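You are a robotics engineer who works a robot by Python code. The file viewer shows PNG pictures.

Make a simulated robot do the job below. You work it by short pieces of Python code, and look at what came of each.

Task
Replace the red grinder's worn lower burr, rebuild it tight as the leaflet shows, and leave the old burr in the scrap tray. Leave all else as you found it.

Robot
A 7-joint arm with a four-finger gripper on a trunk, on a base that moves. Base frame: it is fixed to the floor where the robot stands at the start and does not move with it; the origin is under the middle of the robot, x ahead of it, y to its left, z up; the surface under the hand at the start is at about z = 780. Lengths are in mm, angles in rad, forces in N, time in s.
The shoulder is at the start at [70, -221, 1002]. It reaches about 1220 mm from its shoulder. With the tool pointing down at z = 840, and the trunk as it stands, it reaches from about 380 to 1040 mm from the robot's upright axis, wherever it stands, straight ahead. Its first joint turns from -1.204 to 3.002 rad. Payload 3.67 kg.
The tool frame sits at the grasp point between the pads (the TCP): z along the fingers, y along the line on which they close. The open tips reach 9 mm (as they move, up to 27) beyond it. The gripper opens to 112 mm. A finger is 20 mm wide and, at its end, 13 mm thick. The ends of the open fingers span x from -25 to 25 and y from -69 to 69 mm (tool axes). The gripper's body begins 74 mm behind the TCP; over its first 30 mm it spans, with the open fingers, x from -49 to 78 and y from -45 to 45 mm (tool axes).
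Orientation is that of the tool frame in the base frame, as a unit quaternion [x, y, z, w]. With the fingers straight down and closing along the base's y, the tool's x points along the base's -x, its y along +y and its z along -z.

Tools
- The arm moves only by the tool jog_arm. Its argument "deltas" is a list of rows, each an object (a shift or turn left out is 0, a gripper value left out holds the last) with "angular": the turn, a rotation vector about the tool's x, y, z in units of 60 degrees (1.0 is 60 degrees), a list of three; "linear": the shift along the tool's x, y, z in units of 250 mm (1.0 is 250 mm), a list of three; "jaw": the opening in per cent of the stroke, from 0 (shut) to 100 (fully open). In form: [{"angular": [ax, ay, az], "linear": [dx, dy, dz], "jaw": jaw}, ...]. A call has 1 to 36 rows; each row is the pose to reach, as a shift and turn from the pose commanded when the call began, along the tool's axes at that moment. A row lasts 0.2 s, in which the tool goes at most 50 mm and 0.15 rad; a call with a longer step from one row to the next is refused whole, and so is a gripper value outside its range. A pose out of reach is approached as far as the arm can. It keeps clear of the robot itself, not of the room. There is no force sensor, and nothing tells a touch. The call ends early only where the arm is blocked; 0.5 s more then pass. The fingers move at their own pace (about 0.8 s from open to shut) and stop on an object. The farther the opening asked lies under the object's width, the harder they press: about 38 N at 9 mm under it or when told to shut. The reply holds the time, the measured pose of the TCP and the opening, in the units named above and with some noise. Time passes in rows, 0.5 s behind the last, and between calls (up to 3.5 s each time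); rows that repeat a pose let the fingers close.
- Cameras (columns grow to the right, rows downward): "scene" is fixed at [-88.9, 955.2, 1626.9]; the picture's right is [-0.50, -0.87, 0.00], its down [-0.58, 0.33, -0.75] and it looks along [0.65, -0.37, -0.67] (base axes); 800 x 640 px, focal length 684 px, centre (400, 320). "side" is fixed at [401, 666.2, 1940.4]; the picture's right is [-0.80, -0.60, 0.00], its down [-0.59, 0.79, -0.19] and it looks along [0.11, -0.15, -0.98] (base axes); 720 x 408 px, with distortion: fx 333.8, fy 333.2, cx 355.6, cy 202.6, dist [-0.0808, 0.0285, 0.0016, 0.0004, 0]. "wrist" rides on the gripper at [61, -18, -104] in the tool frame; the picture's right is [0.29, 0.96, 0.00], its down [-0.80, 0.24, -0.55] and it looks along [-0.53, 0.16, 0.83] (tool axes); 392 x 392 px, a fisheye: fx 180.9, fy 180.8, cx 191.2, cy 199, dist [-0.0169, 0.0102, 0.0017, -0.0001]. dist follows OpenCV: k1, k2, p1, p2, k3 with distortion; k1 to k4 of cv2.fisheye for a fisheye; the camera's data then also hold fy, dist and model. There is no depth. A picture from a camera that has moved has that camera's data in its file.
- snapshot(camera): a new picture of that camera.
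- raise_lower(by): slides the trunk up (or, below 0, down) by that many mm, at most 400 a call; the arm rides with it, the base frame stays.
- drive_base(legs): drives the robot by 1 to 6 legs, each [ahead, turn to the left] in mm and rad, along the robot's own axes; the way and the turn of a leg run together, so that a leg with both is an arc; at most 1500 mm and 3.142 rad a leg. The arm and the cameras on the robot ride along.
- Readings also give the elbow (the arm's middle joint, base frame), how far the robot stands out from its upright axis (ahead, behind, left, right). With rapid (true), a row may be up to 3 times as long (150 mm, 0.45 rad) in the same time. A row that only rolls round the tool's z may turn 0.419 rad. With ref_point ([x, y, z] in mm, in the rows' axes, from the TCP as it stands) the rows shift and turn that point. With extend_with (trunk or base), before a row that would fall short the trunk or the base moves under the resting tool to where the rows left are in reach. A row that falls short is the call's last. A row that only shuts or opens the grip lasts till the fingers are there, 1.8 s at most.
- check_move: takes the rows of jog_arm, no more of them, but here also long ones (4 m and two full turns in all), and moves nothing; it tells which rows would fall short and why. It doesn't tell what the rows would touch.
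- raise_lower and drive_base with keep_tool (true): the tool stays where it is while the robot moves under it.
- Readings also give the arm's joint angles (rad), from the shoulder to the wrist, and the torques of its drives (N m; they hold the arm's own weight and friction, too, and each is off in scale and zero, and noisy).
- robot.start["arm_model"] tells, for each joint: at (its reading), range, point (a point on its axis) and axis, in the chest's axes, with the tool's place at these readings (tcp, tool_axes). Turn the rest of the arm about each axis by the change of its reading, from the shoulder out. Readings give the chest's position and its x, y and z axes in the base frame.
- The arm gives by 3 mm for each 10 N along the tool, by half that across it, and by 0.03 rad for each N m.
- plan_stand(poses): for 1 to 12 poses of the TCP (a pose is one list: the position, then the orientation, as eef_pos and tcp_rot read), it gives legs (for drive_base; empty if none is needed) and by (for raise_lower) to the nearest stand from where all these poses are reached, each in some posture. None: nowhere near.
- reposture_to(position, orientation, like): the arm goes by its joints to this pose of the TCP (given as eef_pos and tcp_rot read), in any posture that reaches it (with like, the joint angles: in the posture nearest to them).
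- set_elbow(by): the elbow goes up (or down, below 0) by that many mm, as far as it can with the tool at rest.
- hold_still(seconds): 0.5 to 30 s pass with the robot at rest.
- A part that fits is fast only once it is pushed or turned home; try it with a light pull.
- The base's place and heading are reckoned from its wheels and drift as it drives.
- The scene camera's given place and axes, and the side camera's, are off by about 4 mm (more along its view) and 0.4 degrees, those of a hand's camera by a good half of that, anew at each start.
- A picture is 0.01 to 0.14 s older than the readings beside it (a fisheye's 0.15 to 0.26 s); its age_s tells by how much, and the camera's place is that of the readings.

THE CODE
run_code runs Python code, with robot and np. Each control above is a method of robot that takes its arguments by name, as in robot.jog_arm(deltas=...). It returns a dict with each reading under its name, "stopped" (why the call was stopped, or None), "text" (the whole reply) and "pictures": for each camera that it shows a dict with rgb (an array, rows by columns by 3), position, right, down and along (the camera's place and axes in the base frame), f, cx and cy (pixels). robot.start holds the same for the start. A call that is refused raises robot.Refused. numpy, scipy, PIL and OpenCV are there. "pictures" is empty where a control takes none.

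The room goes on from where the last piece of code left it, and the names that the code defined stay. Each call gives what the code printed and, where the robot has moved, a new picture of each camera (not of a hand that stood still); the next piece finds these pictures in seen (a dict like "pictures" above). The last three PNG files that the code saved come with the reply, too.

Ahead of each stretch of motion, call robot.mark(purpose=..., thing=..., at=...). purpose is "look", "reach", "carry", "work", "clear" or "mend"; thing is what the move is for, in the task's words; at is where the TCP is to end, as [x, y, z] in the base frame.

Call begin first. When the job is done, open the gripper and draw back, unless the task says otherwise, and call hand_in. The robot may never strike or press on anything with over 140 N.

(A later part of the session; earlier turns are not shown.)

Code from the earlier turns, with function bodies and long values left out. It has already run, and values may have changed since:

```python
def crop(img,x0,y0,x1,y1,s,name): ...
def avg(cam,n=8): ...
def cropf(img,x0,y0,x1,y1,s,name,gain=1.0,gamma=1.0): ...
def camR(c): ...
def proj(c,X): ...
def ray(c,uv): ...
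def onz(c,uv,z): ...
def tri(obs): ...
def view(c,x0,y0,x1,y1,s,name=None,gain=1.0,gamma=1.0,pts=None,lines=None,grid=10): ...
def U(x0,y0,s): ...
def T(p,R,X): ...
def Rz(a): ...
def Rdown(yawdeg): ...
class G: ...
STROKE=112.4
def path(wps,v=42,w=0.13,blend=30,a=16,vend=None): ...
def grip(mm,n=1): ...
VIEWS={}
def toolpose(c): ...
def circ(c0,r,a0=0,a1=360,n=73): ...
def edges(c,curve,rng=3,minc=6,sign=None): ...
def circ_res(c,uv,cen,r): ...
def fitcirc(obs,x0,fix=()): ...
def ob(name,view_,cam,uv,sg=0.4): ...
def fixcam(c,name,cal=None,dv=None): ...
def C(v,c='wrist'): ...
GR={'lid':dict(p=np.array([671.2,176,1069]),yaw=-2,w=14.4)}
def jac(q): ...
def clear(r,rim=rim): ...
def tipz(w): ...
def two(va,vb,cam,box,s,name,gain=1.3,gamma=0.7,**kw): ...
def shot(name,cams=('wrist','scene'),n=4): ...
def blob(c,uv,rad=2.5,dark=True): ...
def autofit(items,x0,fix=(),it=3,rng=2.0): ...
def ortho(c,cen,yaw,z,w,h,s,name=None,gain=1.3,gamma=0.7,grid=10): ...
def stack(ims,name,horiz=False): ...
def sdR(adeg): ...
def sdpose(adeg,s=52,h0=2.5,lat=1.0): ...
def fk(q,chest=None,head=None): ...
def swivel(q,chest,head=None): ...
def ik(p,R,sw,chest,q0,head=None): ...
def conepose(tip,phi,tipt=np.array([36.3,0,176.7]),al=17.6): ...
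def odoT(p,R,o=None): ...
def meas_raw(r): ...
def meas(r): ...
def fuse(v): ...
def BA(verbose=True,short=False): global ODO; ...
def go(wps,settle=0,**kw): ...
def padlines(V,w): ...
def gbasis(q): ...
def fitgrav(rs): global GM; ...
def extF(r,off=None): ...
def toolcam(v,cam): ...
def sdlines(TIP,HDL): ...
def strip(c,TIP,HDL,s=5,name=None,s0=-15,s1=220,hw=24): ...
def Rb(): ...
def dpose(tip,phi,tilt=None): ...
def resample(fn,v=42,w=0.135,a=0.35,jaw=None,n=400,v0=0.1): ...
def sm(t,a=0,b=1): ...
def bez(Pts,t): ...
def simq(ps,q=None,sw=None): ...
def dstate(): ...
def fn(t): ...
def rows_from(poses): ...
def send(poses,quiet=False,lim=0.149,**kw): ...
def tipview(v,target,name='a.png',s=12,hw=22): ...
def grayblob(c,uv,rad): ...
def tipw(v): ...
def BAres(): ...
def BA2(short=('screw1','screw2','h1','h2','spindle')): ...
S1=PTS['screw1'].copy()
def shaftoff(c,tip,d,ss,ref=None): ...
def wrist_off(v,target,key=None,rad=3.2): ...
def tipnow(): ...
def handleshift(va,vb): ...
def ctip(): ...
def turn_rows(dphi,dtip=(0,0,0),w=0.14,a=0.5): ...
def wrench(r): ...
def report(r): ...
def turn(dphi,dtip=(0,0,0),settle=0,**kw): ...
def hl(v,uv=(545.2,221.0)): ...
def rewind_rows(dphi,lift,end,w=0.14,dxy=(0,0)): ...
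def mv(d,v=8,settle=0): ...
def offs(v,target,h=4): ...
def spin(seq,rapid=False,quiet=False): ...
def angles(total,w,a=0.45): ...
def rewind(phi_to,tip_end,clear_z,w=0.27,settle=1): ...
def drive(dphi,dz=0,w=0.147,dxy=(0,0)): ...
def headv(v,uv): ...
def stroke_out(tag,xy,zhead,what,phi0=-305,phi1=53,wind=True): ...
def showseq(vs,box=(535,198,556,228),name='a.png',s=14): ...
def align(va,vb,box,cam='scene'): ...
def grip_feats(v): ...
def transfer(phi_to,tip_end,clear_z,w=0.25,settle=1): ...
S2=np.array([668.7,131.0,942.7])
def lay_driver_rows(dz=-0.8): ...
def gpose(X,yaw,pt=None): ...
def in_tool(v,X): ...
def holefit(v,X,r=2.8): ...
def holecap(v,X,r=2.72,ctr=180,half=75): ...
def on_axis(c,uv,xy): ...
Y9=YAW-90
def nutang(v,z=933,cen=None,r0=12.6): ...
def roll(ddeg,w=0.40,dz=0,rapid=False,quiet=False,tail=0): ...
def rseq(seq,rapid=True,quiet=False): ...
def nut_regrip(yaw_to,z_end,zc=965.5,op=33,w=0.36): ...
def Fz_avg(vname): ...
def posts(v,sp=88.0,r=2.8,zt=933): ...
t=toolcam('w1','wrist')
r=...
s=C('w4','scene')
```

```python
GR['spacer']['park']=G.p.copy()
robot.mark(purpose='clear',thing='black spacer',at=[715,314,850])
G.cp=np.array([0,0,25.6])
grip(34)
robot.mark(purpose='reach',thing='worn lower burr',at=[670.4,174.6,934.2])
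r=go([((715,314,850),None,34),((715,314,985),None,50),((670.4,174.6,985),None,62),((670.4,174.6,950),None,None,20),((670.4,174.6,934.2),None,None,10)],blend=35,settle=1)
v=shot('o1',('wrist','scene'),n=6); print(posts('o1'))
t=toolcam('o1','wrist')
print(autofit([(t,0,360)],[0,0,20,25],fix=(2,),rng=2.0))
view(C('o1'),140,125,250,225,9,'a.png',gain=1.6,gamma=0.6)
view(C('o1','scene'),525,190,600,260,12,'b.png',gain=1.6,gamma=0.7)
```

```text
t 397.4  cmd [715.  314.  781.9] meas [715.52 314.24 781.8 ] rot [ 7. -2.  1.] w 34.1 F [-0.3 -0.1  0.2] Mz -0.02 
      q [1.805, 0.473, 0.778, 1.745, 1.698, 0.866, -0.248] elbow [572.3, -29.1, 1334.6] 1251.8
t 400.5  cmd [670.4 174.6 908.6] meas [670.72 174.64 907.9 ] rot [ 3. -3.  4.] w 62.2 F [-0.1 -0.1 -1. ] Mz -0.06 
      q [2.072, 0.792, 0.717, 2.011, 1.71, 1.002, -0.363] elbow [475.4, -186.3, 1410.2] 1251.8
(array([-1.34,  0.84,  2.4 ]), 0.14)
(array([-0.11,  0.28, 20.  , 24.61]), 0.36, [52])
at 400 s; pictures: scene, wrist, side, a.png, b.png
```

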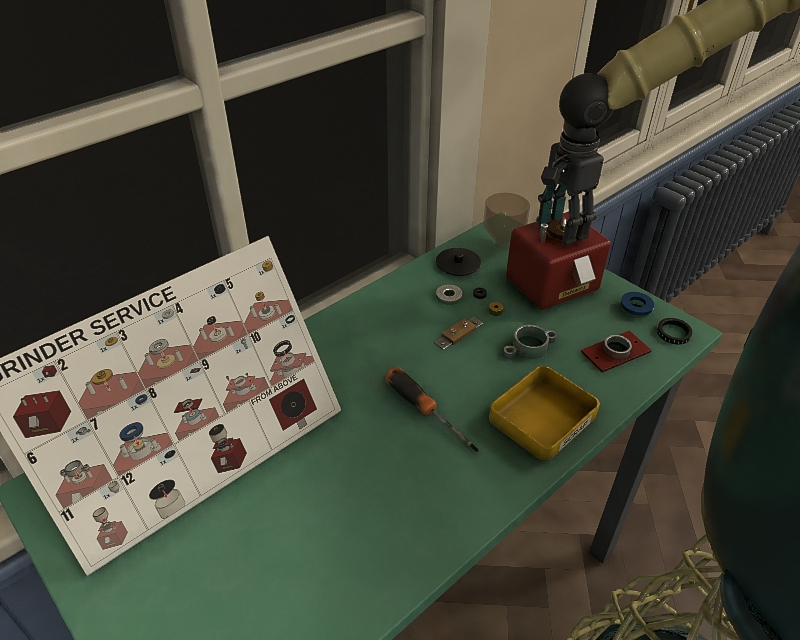

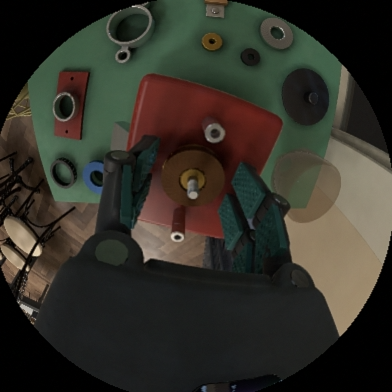

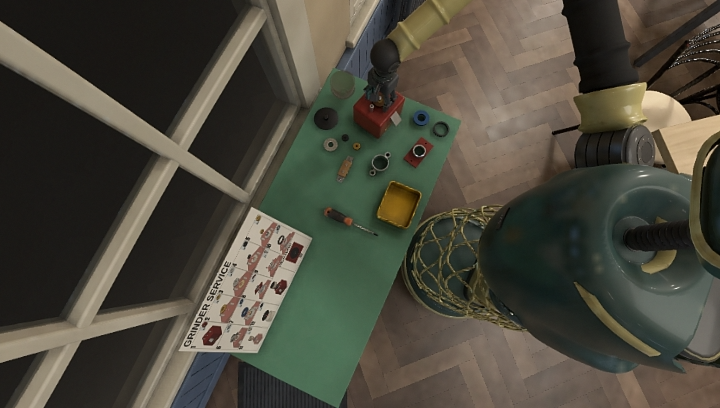

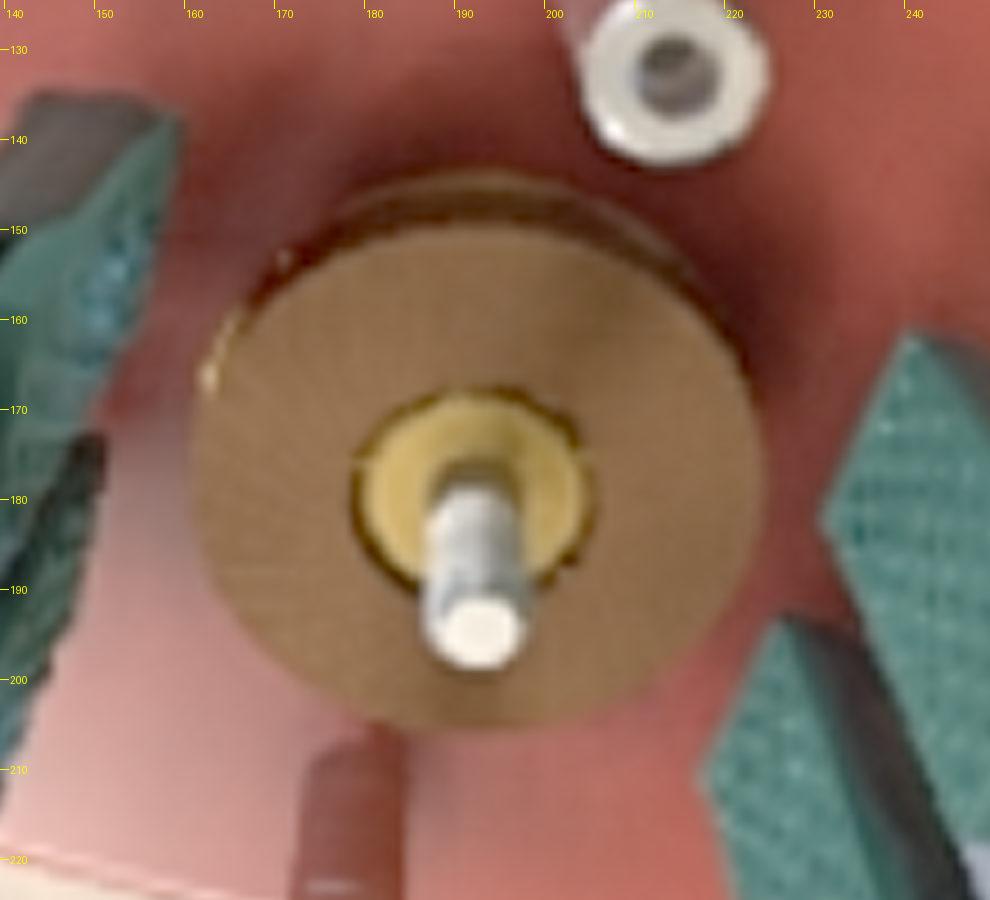

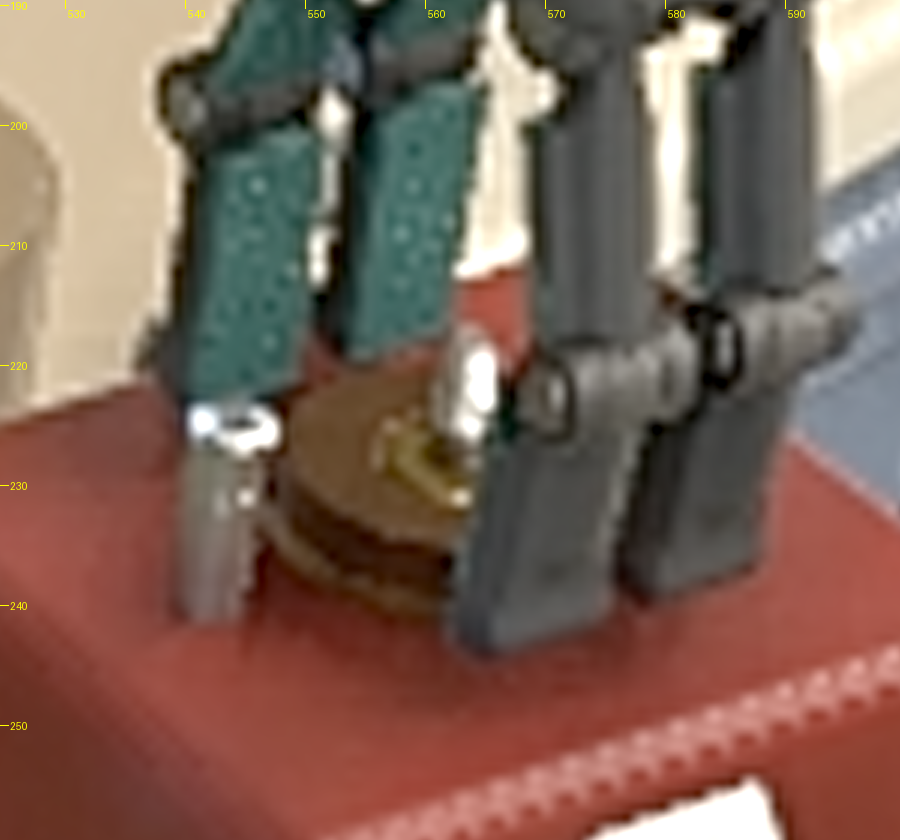

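```python
r=send([(G.p+[0.2,0,-0.7],G.R,G.jaw),(G.p+[0.2,0,-0.7],G.R,40/STROKE*100)])
GR['old']=dict(p=G.p.copy(),yaw=Y9,w=r['gripper_width'])
v=shot('o2',('wrist',)); print(posts('o2'))
robot.mark(purpose='carry',thing='worn lower burr',at=[414,401,812])
r=mv((0,0,9),v=5,settle=1)
v=shot('o3',('wrist','scene')); print(posts('o3'))
stack([view(C(k),150,135,240,215,6,None,gain=1.6,gamma=0.6) for k in ('o2','o3')],'a.png',True)
view(C('o3','scene'),525,190,600,260,12,'b.png',gain=1.6,gamma=0.7)
view(C('o3','scene'),480,355,610,470,7,'c.png',gain=1.4,gamma=0.8,lines=[circ([414,401,783],25),circ([414,401,812],25)])
```

```text
t 401.1  cmd [670.6 174.6 907.9] meas [671.02 174.44 907.7 ] rot [ 3. -3.  4.] w 47.5 F [-0.6 -0.3 -1.4] Mz 0.06 
      q [2.072, 0.794, 0.717, 2.011, 1.71, 1.002, -0.365] elbow [475.9, -187.1, 1411.6] 1251.8
(array([-0.51,  0.04,  0.65]), 0.12)
t 401.9  cmd [670.6 174.6 916.9] meas [671.52 174.44 917.2 ] rot [ 3. -3.  4.] w 47.5 F [ 0.  -0.1 -2.2] Mz 0.06 
      q [2.084, 0.798, 0.721, 2.012, 1.721, 1.011, -0.37] elbow [471.3, -189.2, 1413.5] 1251.8
(array([-0.76,  0.5 ,  6.55]), 0.09)
at 402 s; pictures: scene, wrist, side, a.png, b.png, c.png
```

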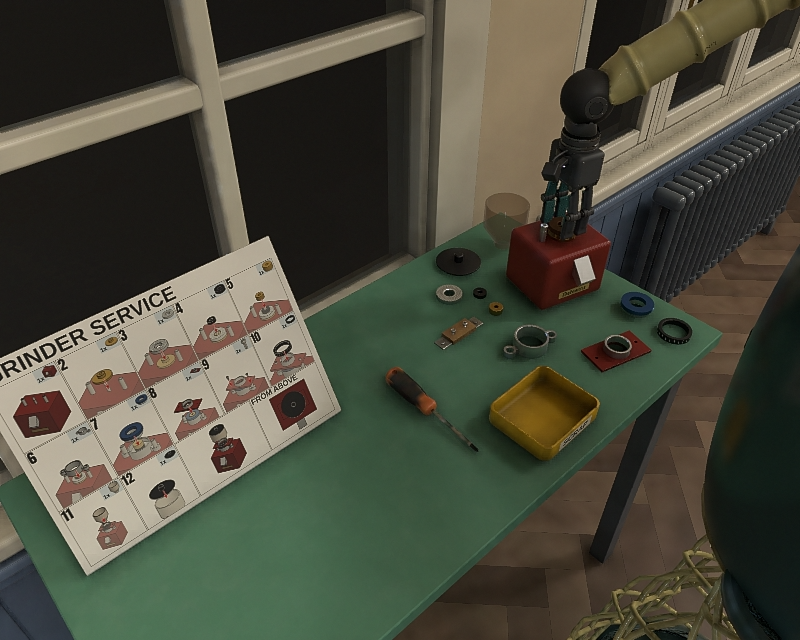

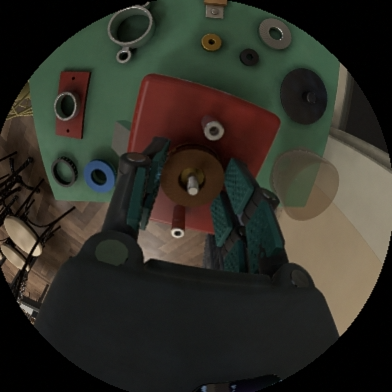

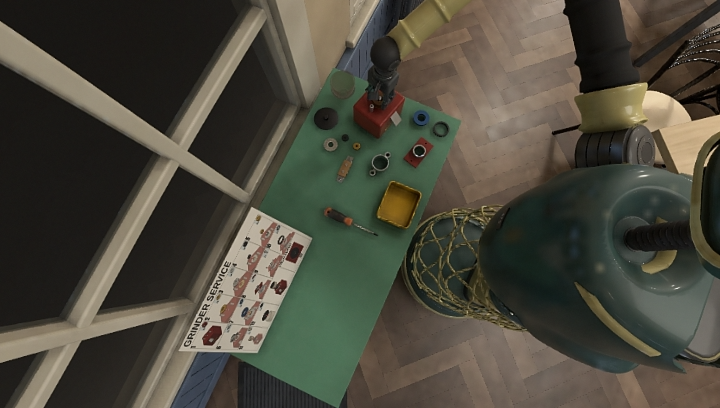

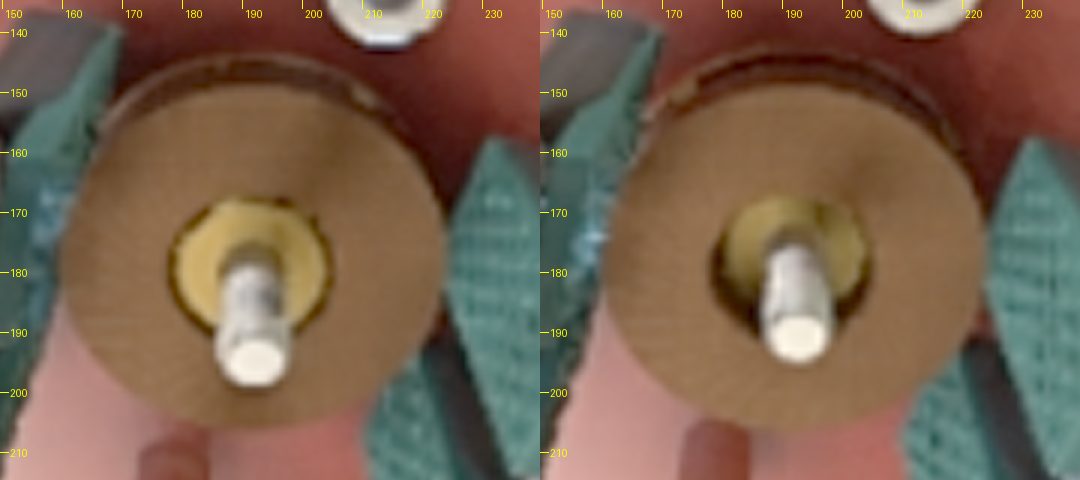

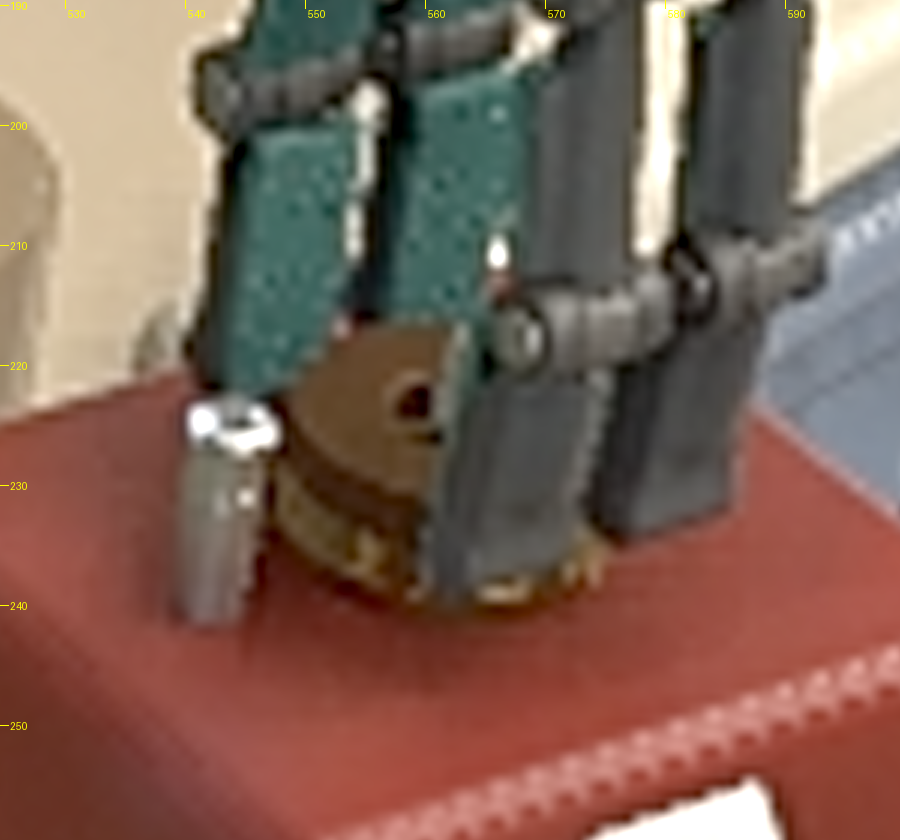

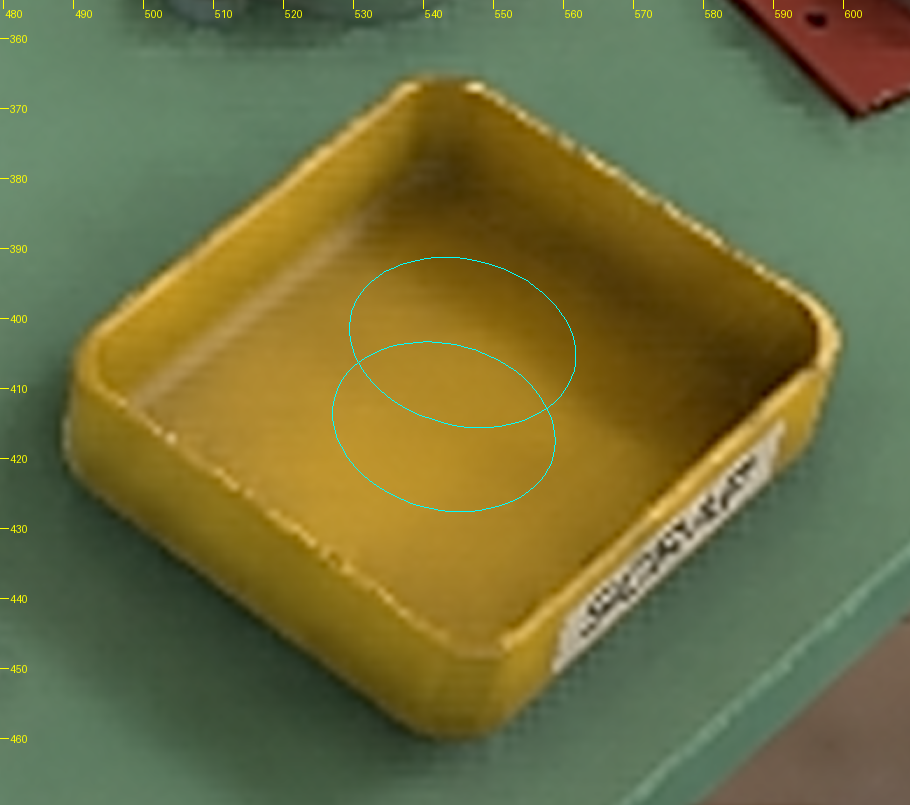

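```python
s=C('o3','scene')
cs=onz(s,np.array([[542,362.5],[602.5,401],[547,451],[486,404]]),812); print(cs, cs.mean(0), np.linalg.norm(cs-np.roll(cs,1,0),axis=1))
G.cp=np.array([0,0,28.])
wps=[((670.6,174.6,965),None,None,12),((670.6,174.6,990),None,None,25),((560,290,985),Rdown(-86),None),((416,401,920),Rdown(-78),None),((416,401,835),None,None),((416,401,815),None,None,10)]
ps=path(wps,blend=30)
print(len(ps)); print(robot.check_move(deltas=rows_from(ps))['text'])
```

```text
[[487.36 349.59 812.  ]
 [373.58 320.32 812.  ]
 [340.46 457.65 812.  ]
 [458.89 482.93 812.  ]] [415.07 402.62 812.  ] [136.35 117.48 141.27 121.1 ]
17
every row is in reach
at 402 s; pictures: scene, wrist, side
```

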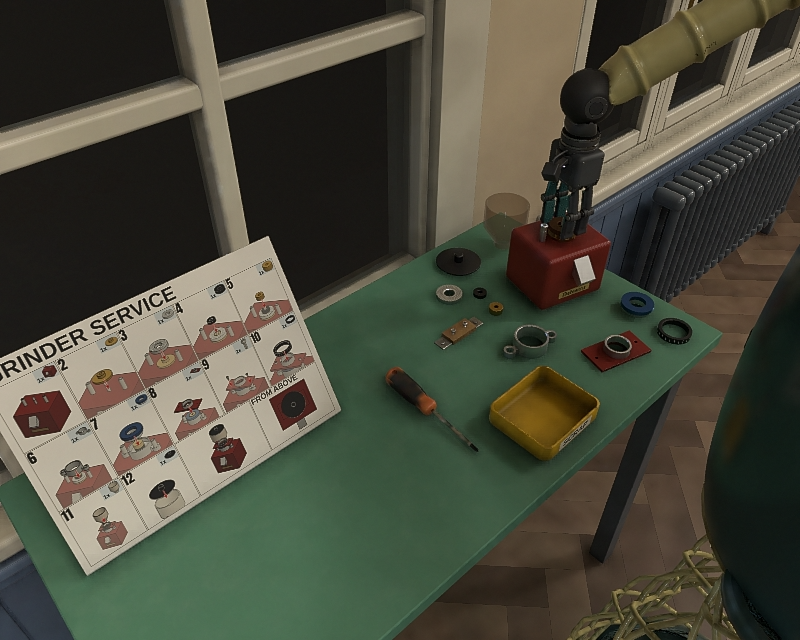

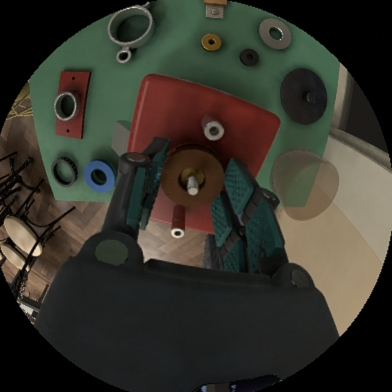

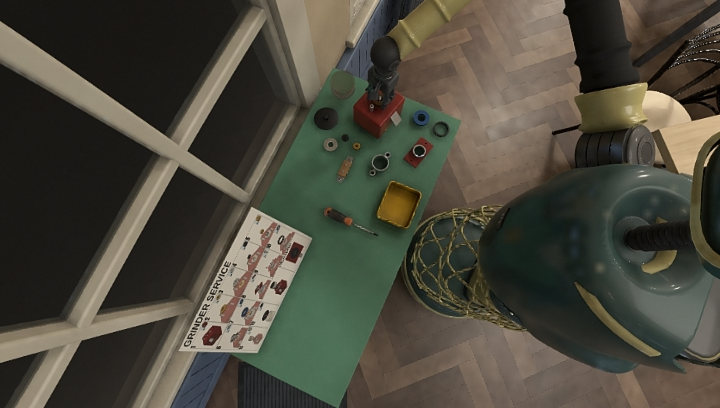

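```python
wps=[((670.6,174.6,965),None,None,12),((670.6,174.6,990),None,None,25),((560,290,985),Rdown(-86),None),((415,402.5,920),Rdown(-78),None),((415,402.5,835),None,None),((415,402.5,813.5),None,None,10)]
r=go(wps,blend=30,settle=1); G.yaw=-78
f0=wrench(r)[2]
for i in range(3):
    r=mv((0,0,-2),v=3)
    if wrench(r)[2]-f0>2.2: break
v=shot('o4',('wrist','scene'))
view(C('o4','scene'),480,340,610,470,7,'c.png',gain=1.4,gamma=0.8)
view(C('o4','scene'),540,205,590,250,18,'a.png',gain=1.8,gamma=0.6)
```

```text
t 405.8  cmd [415.  402.5 785.5] meas [415.56 402.9  785.  ] rot [ 4.  2. -2.] w 47.5 F [-0.5 -0.4 -2.8] Mz -0.0 
      q [1.812, 0.255, 0.799, 2.271, 1.267, 0.881, 0.394] elbow [593.7, 79.7, 1346.5] 1252.0
t 406.2  cmd [415.  402.5 783.5] meas [414.2  403.06 784.4 ] rot [ 3.  0. -2.] w 47.5 F [-0.2 -0.2  0.8] Mz -0.0 
      q [1.81, 0.253, 0.801, 2.271, 1.264, 0.883, 0.398] elbow [589.4, 85.3, 1349.0] 1252.1
at 406 s; pictures: scene, wrist, side, c.png, a.png
```

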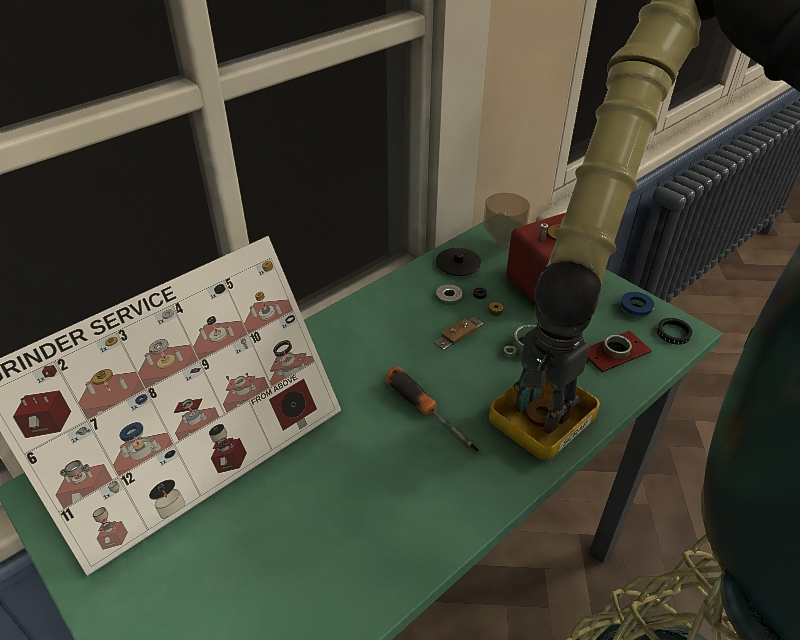

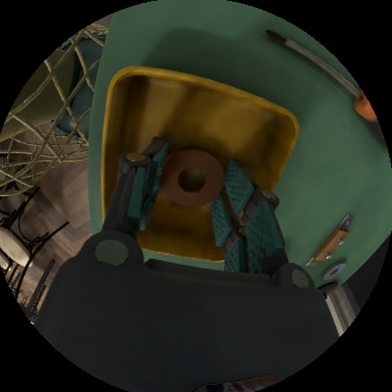

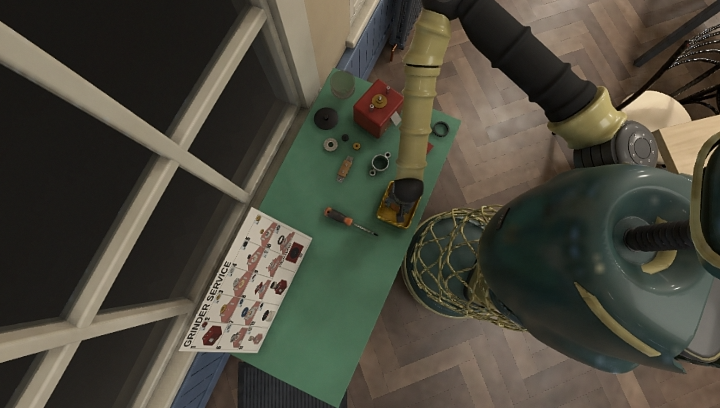

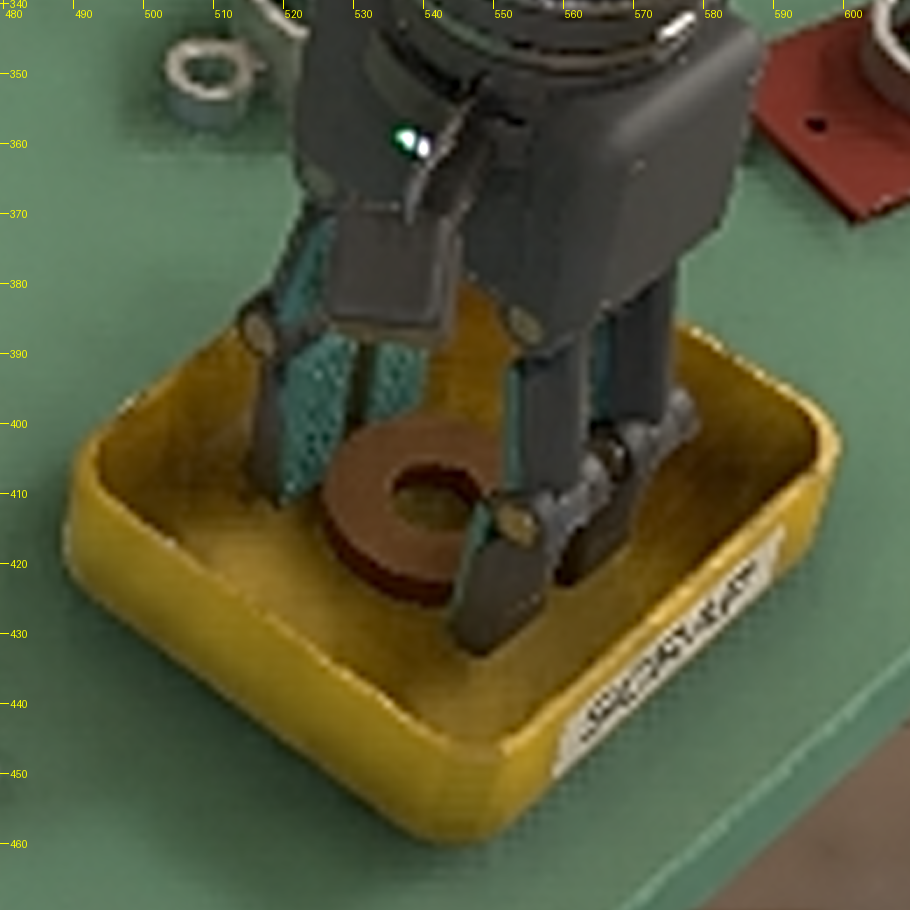

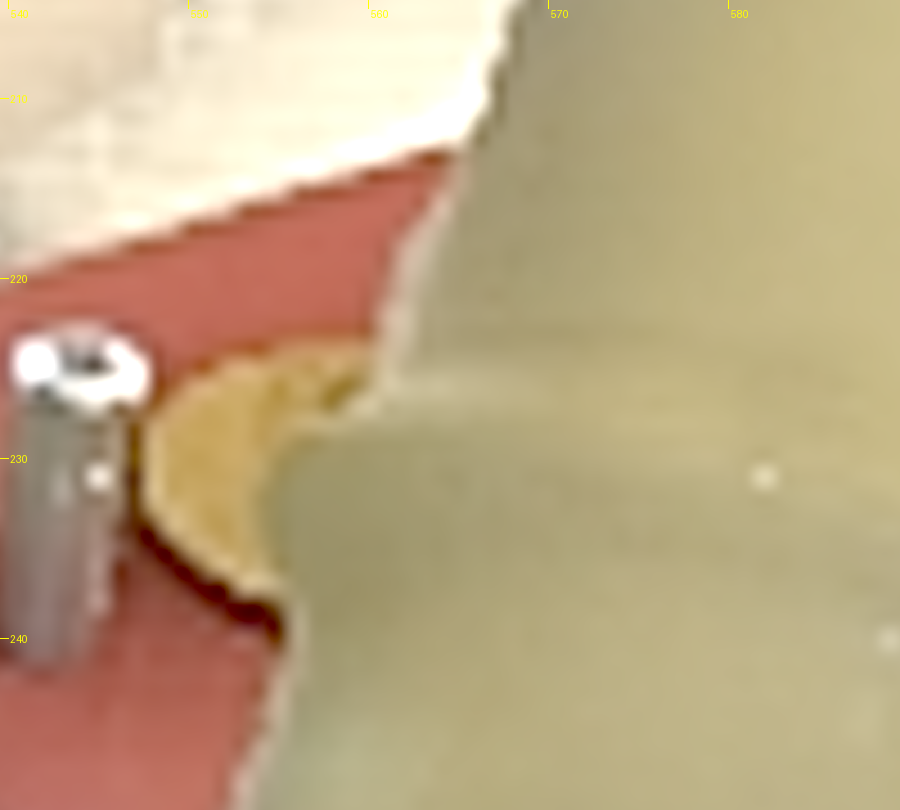

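```python
x=autofit([(C('w4'),0,360),(C('n10'),0,360),(C('w1'),0,360),(C('o1'),0,360)],[740,369.5,787.3,25.2],rng=2.5); print(x)
x=autofit([(C('w4'),0,360)],[740,369.5,787.3,25.2],fix=(2,),rng=2.5); print(x)
NB=x[0][:2]
robot.mark(purpose='clear',thing='worn lower burr',at=[415,402.5,870])
G.cp=np.array([0,0,25.6])
grip(58)
robot.mark(purpose='reach',thing='new lower burr',at=[*NB,807.5])
r=go([((415,402.5,880),None,58),((*NB,880),Rdown(Y9),62),((*NB,825),None,None,25),((*NB,812),None,None,10)],blend=35,settle=1); G.yaw=Y9
v=shot('b1',('wrist','scene'),n=6)
t=toolcam('b1','wrist')
print(autofit([(t,0,360)],[0,0,25,25],fix=(2,),rng=2.5),autofit([(t,0,360)],[0,0,25,25],fix=(3,),rng=2.5))
view(C('b1'),140,125,250,225,9,'a.png',gain=1.4,gamma=0.7)
view(C('b1','scene'),540,205,590,250,18,'b.png',gain=1.8,gamma=0.6)
```

```text
(array([740.09, 368.49, 786.64,  25.32]), 0.56, [60, 57, 60, 58])
(array([739.94, 368.11, 787.3 ,  25.29]), 0.14, [60])
t 407.2  cmd [415.  402.5 785.9] meas [414.51 403.26 785.7 ] rot [ 3.  0. -2.] w 57.3 F [ 0.5 -0.1 -0.5] Mz -0.04 
      q [1.808, 0.251, 0.799, 2.269, 1.26, 0.883, 0.4] elbow [591.0, 81.9, 1346.5] 1252.0
t 410.9  cmd [739.94 368.11 786.4 ] meas [741.05 368.99 786.9 ] rot [7. 1. 4.] w 61.9 F [-0.4 -0.1  0.6] Mz -0.04 
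      q [1.763, 0.391, 0.843, 1.635, 1.749, 0.909, -0.276] elbow [584.3, 11.4, 1320.6] 1250.3
(array([-0.3 , -0.89, 25.  , 25.31]), 0.33, [60]) (array([ 0.46, -1.12, 23.44, 25.  ]), 0.33, [60])
at 411 s; pictures: scene, wrist, side, a.png, b.png
```

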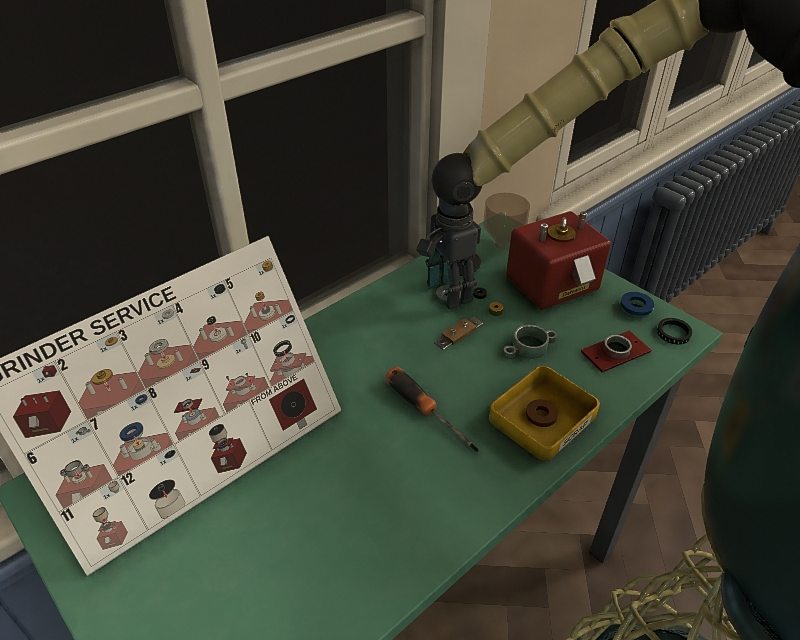

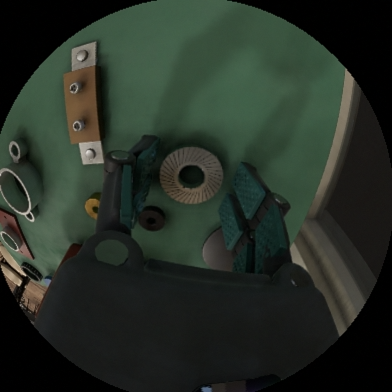

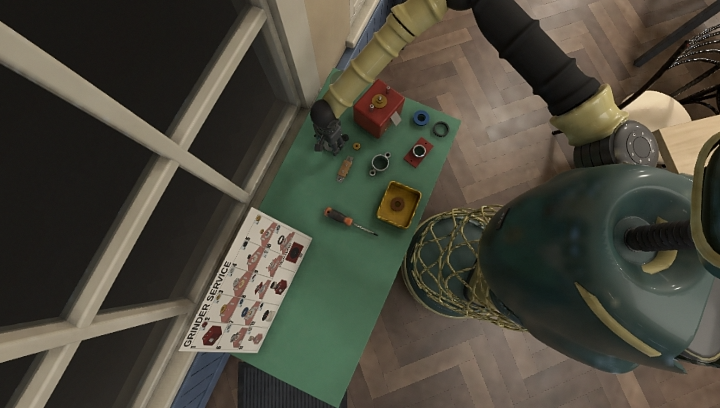

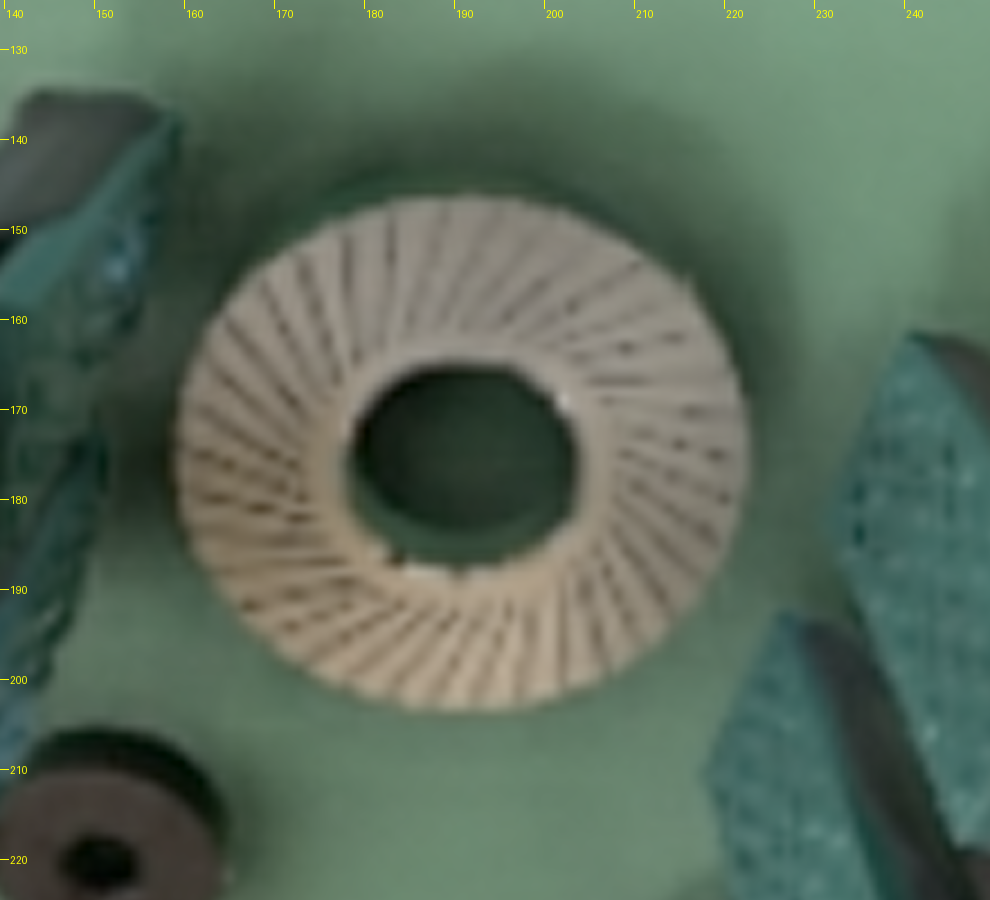

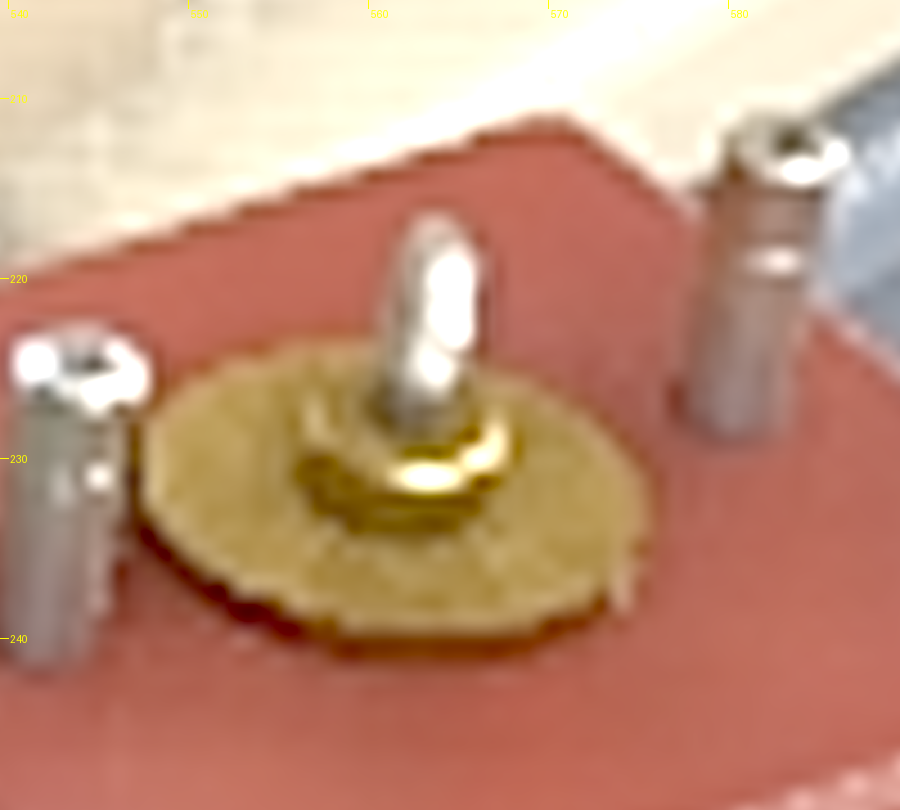

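```python
r=go([(G.p+[-0.7,0.2,-4.7],None,None)],v=5)
r=grip(40)
robot.mark(purpose='carry',thing='new lower burr',at=[670.6,174.6,934])
G.cp=np.array([0,0,28.])
p0=G.p.copy()
r=go([((p0[0],p0[1],850),None,None,25),((730,345,992),None,None),((670.6,174.6,992),None,None),((670.6,174.6,965),None,None,20),((670.6,174.6,946),None,None,10)],blend=25,settle=2)
v=shot('b2',('wrist','scene'),n=6); print(posts('b2'))
t=toolcam('b2','wrist')
print(autofit([(t,0,360)],[0,0,20.5,25],fix=(2,),rng=2.0)); 
t=toolcam('o3','wrist'); print(autofit([(t,0,360)],[0,0,20.5,25],fix=(2,),rng=2.0))
stack([view(C(k),150,135,240,215,8,None,gain=1.4,gamma=0.7) for k in ('o3','b2')],'a.png',True)
```

```text
t 411.6  cmd [739.24 368.31 781.7 ] meas [739.85 368.19 783.  ] rot [7. 1. 4.] w 61.9 F [-0.2  0.1  0. ] Mz -0.04 
      q [1.758, 0.389, 0.84, 1.632, 1.745, 0.904, -0.274] elbow [588.9, 13.9, 1317.9] 1250.3
t 412.4  cmd [739.24 368.31 781.7 ] meas [739.69 367.91 782.9 ] rot [ 4. -4.  7.] w 47.6 F [-0.8 -0.1 -1.2] Mz 0.04 
      q [1.761, 0.386, 0.836, 1.637, 1.735, 0.902, -0.264] elbow [588.3, 18.0, 1319.3] 1250.3
t 415.9  cmd [670.6 174.6 918. ] meas [671.37 175.05 917.3 ] rot [3. 3. 4.] w 47.6 F [ 0.1 -0.  -2.6] Mz -0.06 
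      q [2.065, 0.812, 0.754, 2.011, 1.716, 1.037, -0.37] elbow [469.3, -192.2, 1405.7] 1250.3
(array([-1.42, -0.08, 12.5 ]), 0.07)
(array([-1.12,  0.14, 20.5 , 25.45]), 0.27, [56])
(array([-0.45, -0.01, 20.5 , 25.06]), 0.39, [51])
at 416 s; pictures: scene, wrist, side, a.png
```

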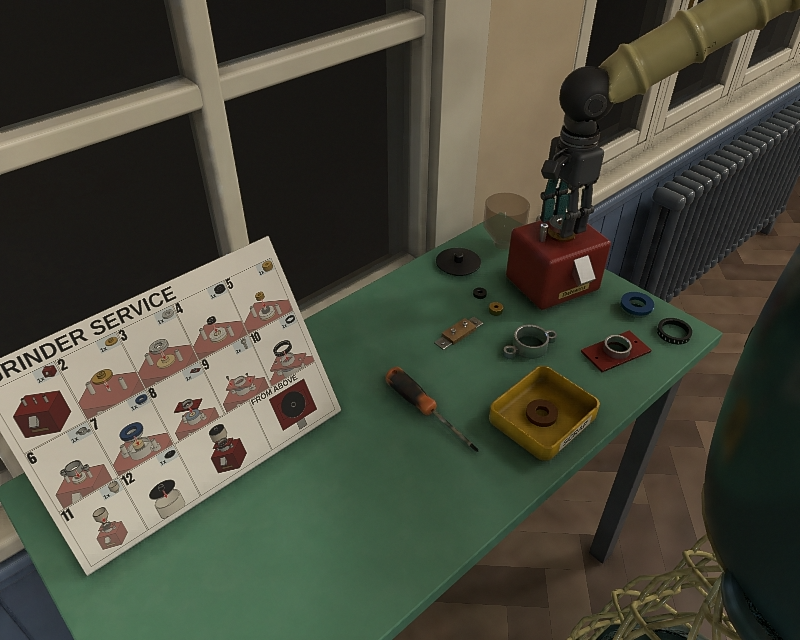

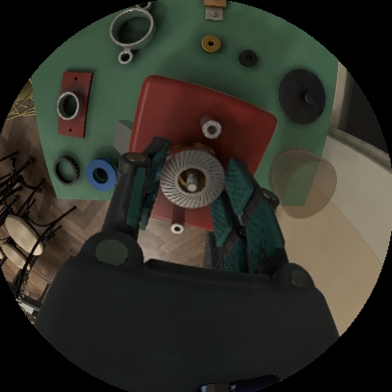

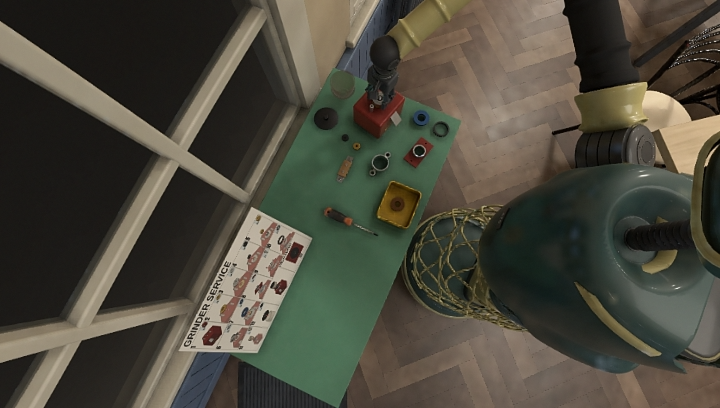

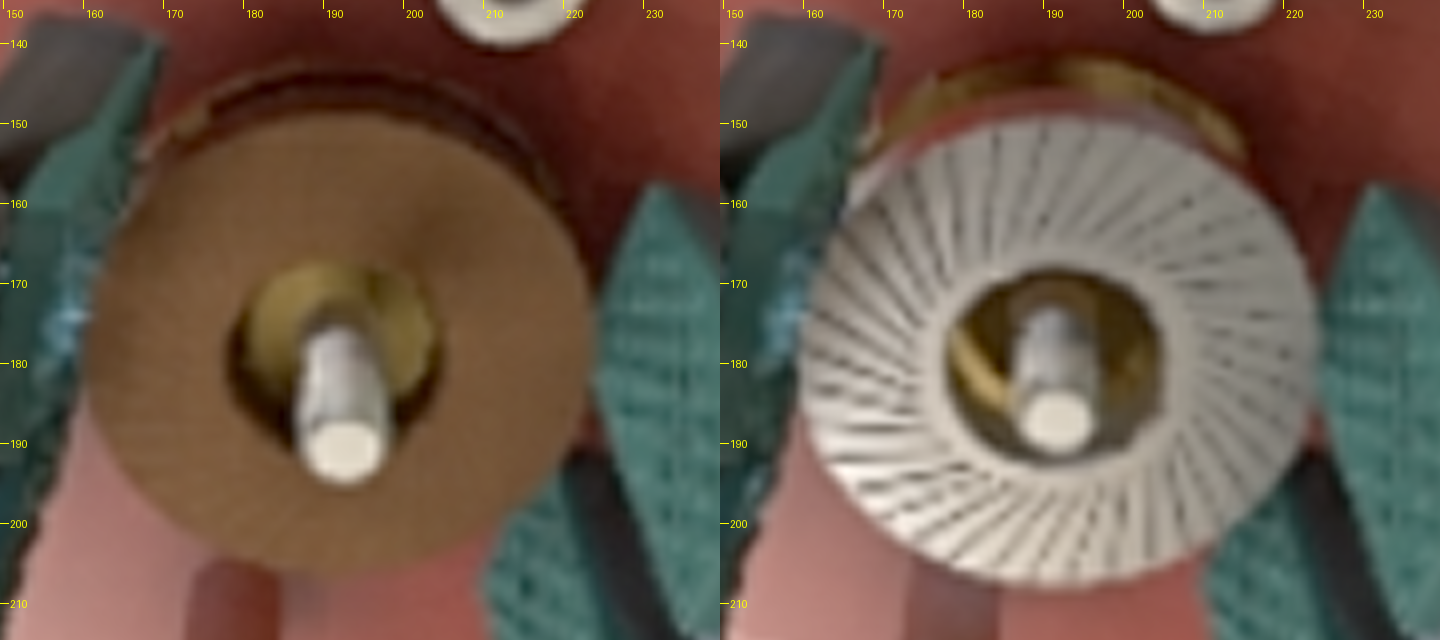

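```python
r=go([((670.5,174.1,938.5),None,None)],v=4,settle=1)
if wrench(r)[2]<2:
    r=go([((670.5,174.1,932),None,None)],v=4,settle=1)
v=shot('b3',('wrist','scene'),n=6); print(posts('b3'))
stack([view(C(k),150,135,240,215,8,None,gain=1.4,gamma=0.7) for k in ('o2','b3')],'a.png',True)
view(C('b3','scene'),525,190,600,260,12,'b.png',gain=1.6,gamma=0.7)
```

```text
t 417.0  cmd [670.5 174.1 910.5] meas [670.31 174.19 910.2 ] rot [4. 1. 4.] w 47.6 F [ 0.4  0.1 -2.4] Mz -0.09 
      q [2.056, 0.812, 0.749, 2.011, 1.705, 1.028, -0.368] elbow [473.1, -189.7, 1403.4] 1250.3
t 417.6  cmd [670.5 174.1 904. ] meas [669.07 174.35 904.4 ] rot [3. 3. 4.] w 47.6 F [-0.4 -0.1 -1.1] Mz -0.01 
      q [2.047, 0.808, 0.745, 2.007, 1.7, 1.021, -0.365] elbow [473.1, -190.4, 1401.9] 1250.3
(array([-0.5 ,  0.07,  0.79]), 0.13)
at 418 s; pictures: scene, wrist, side, a.png, b.png
```

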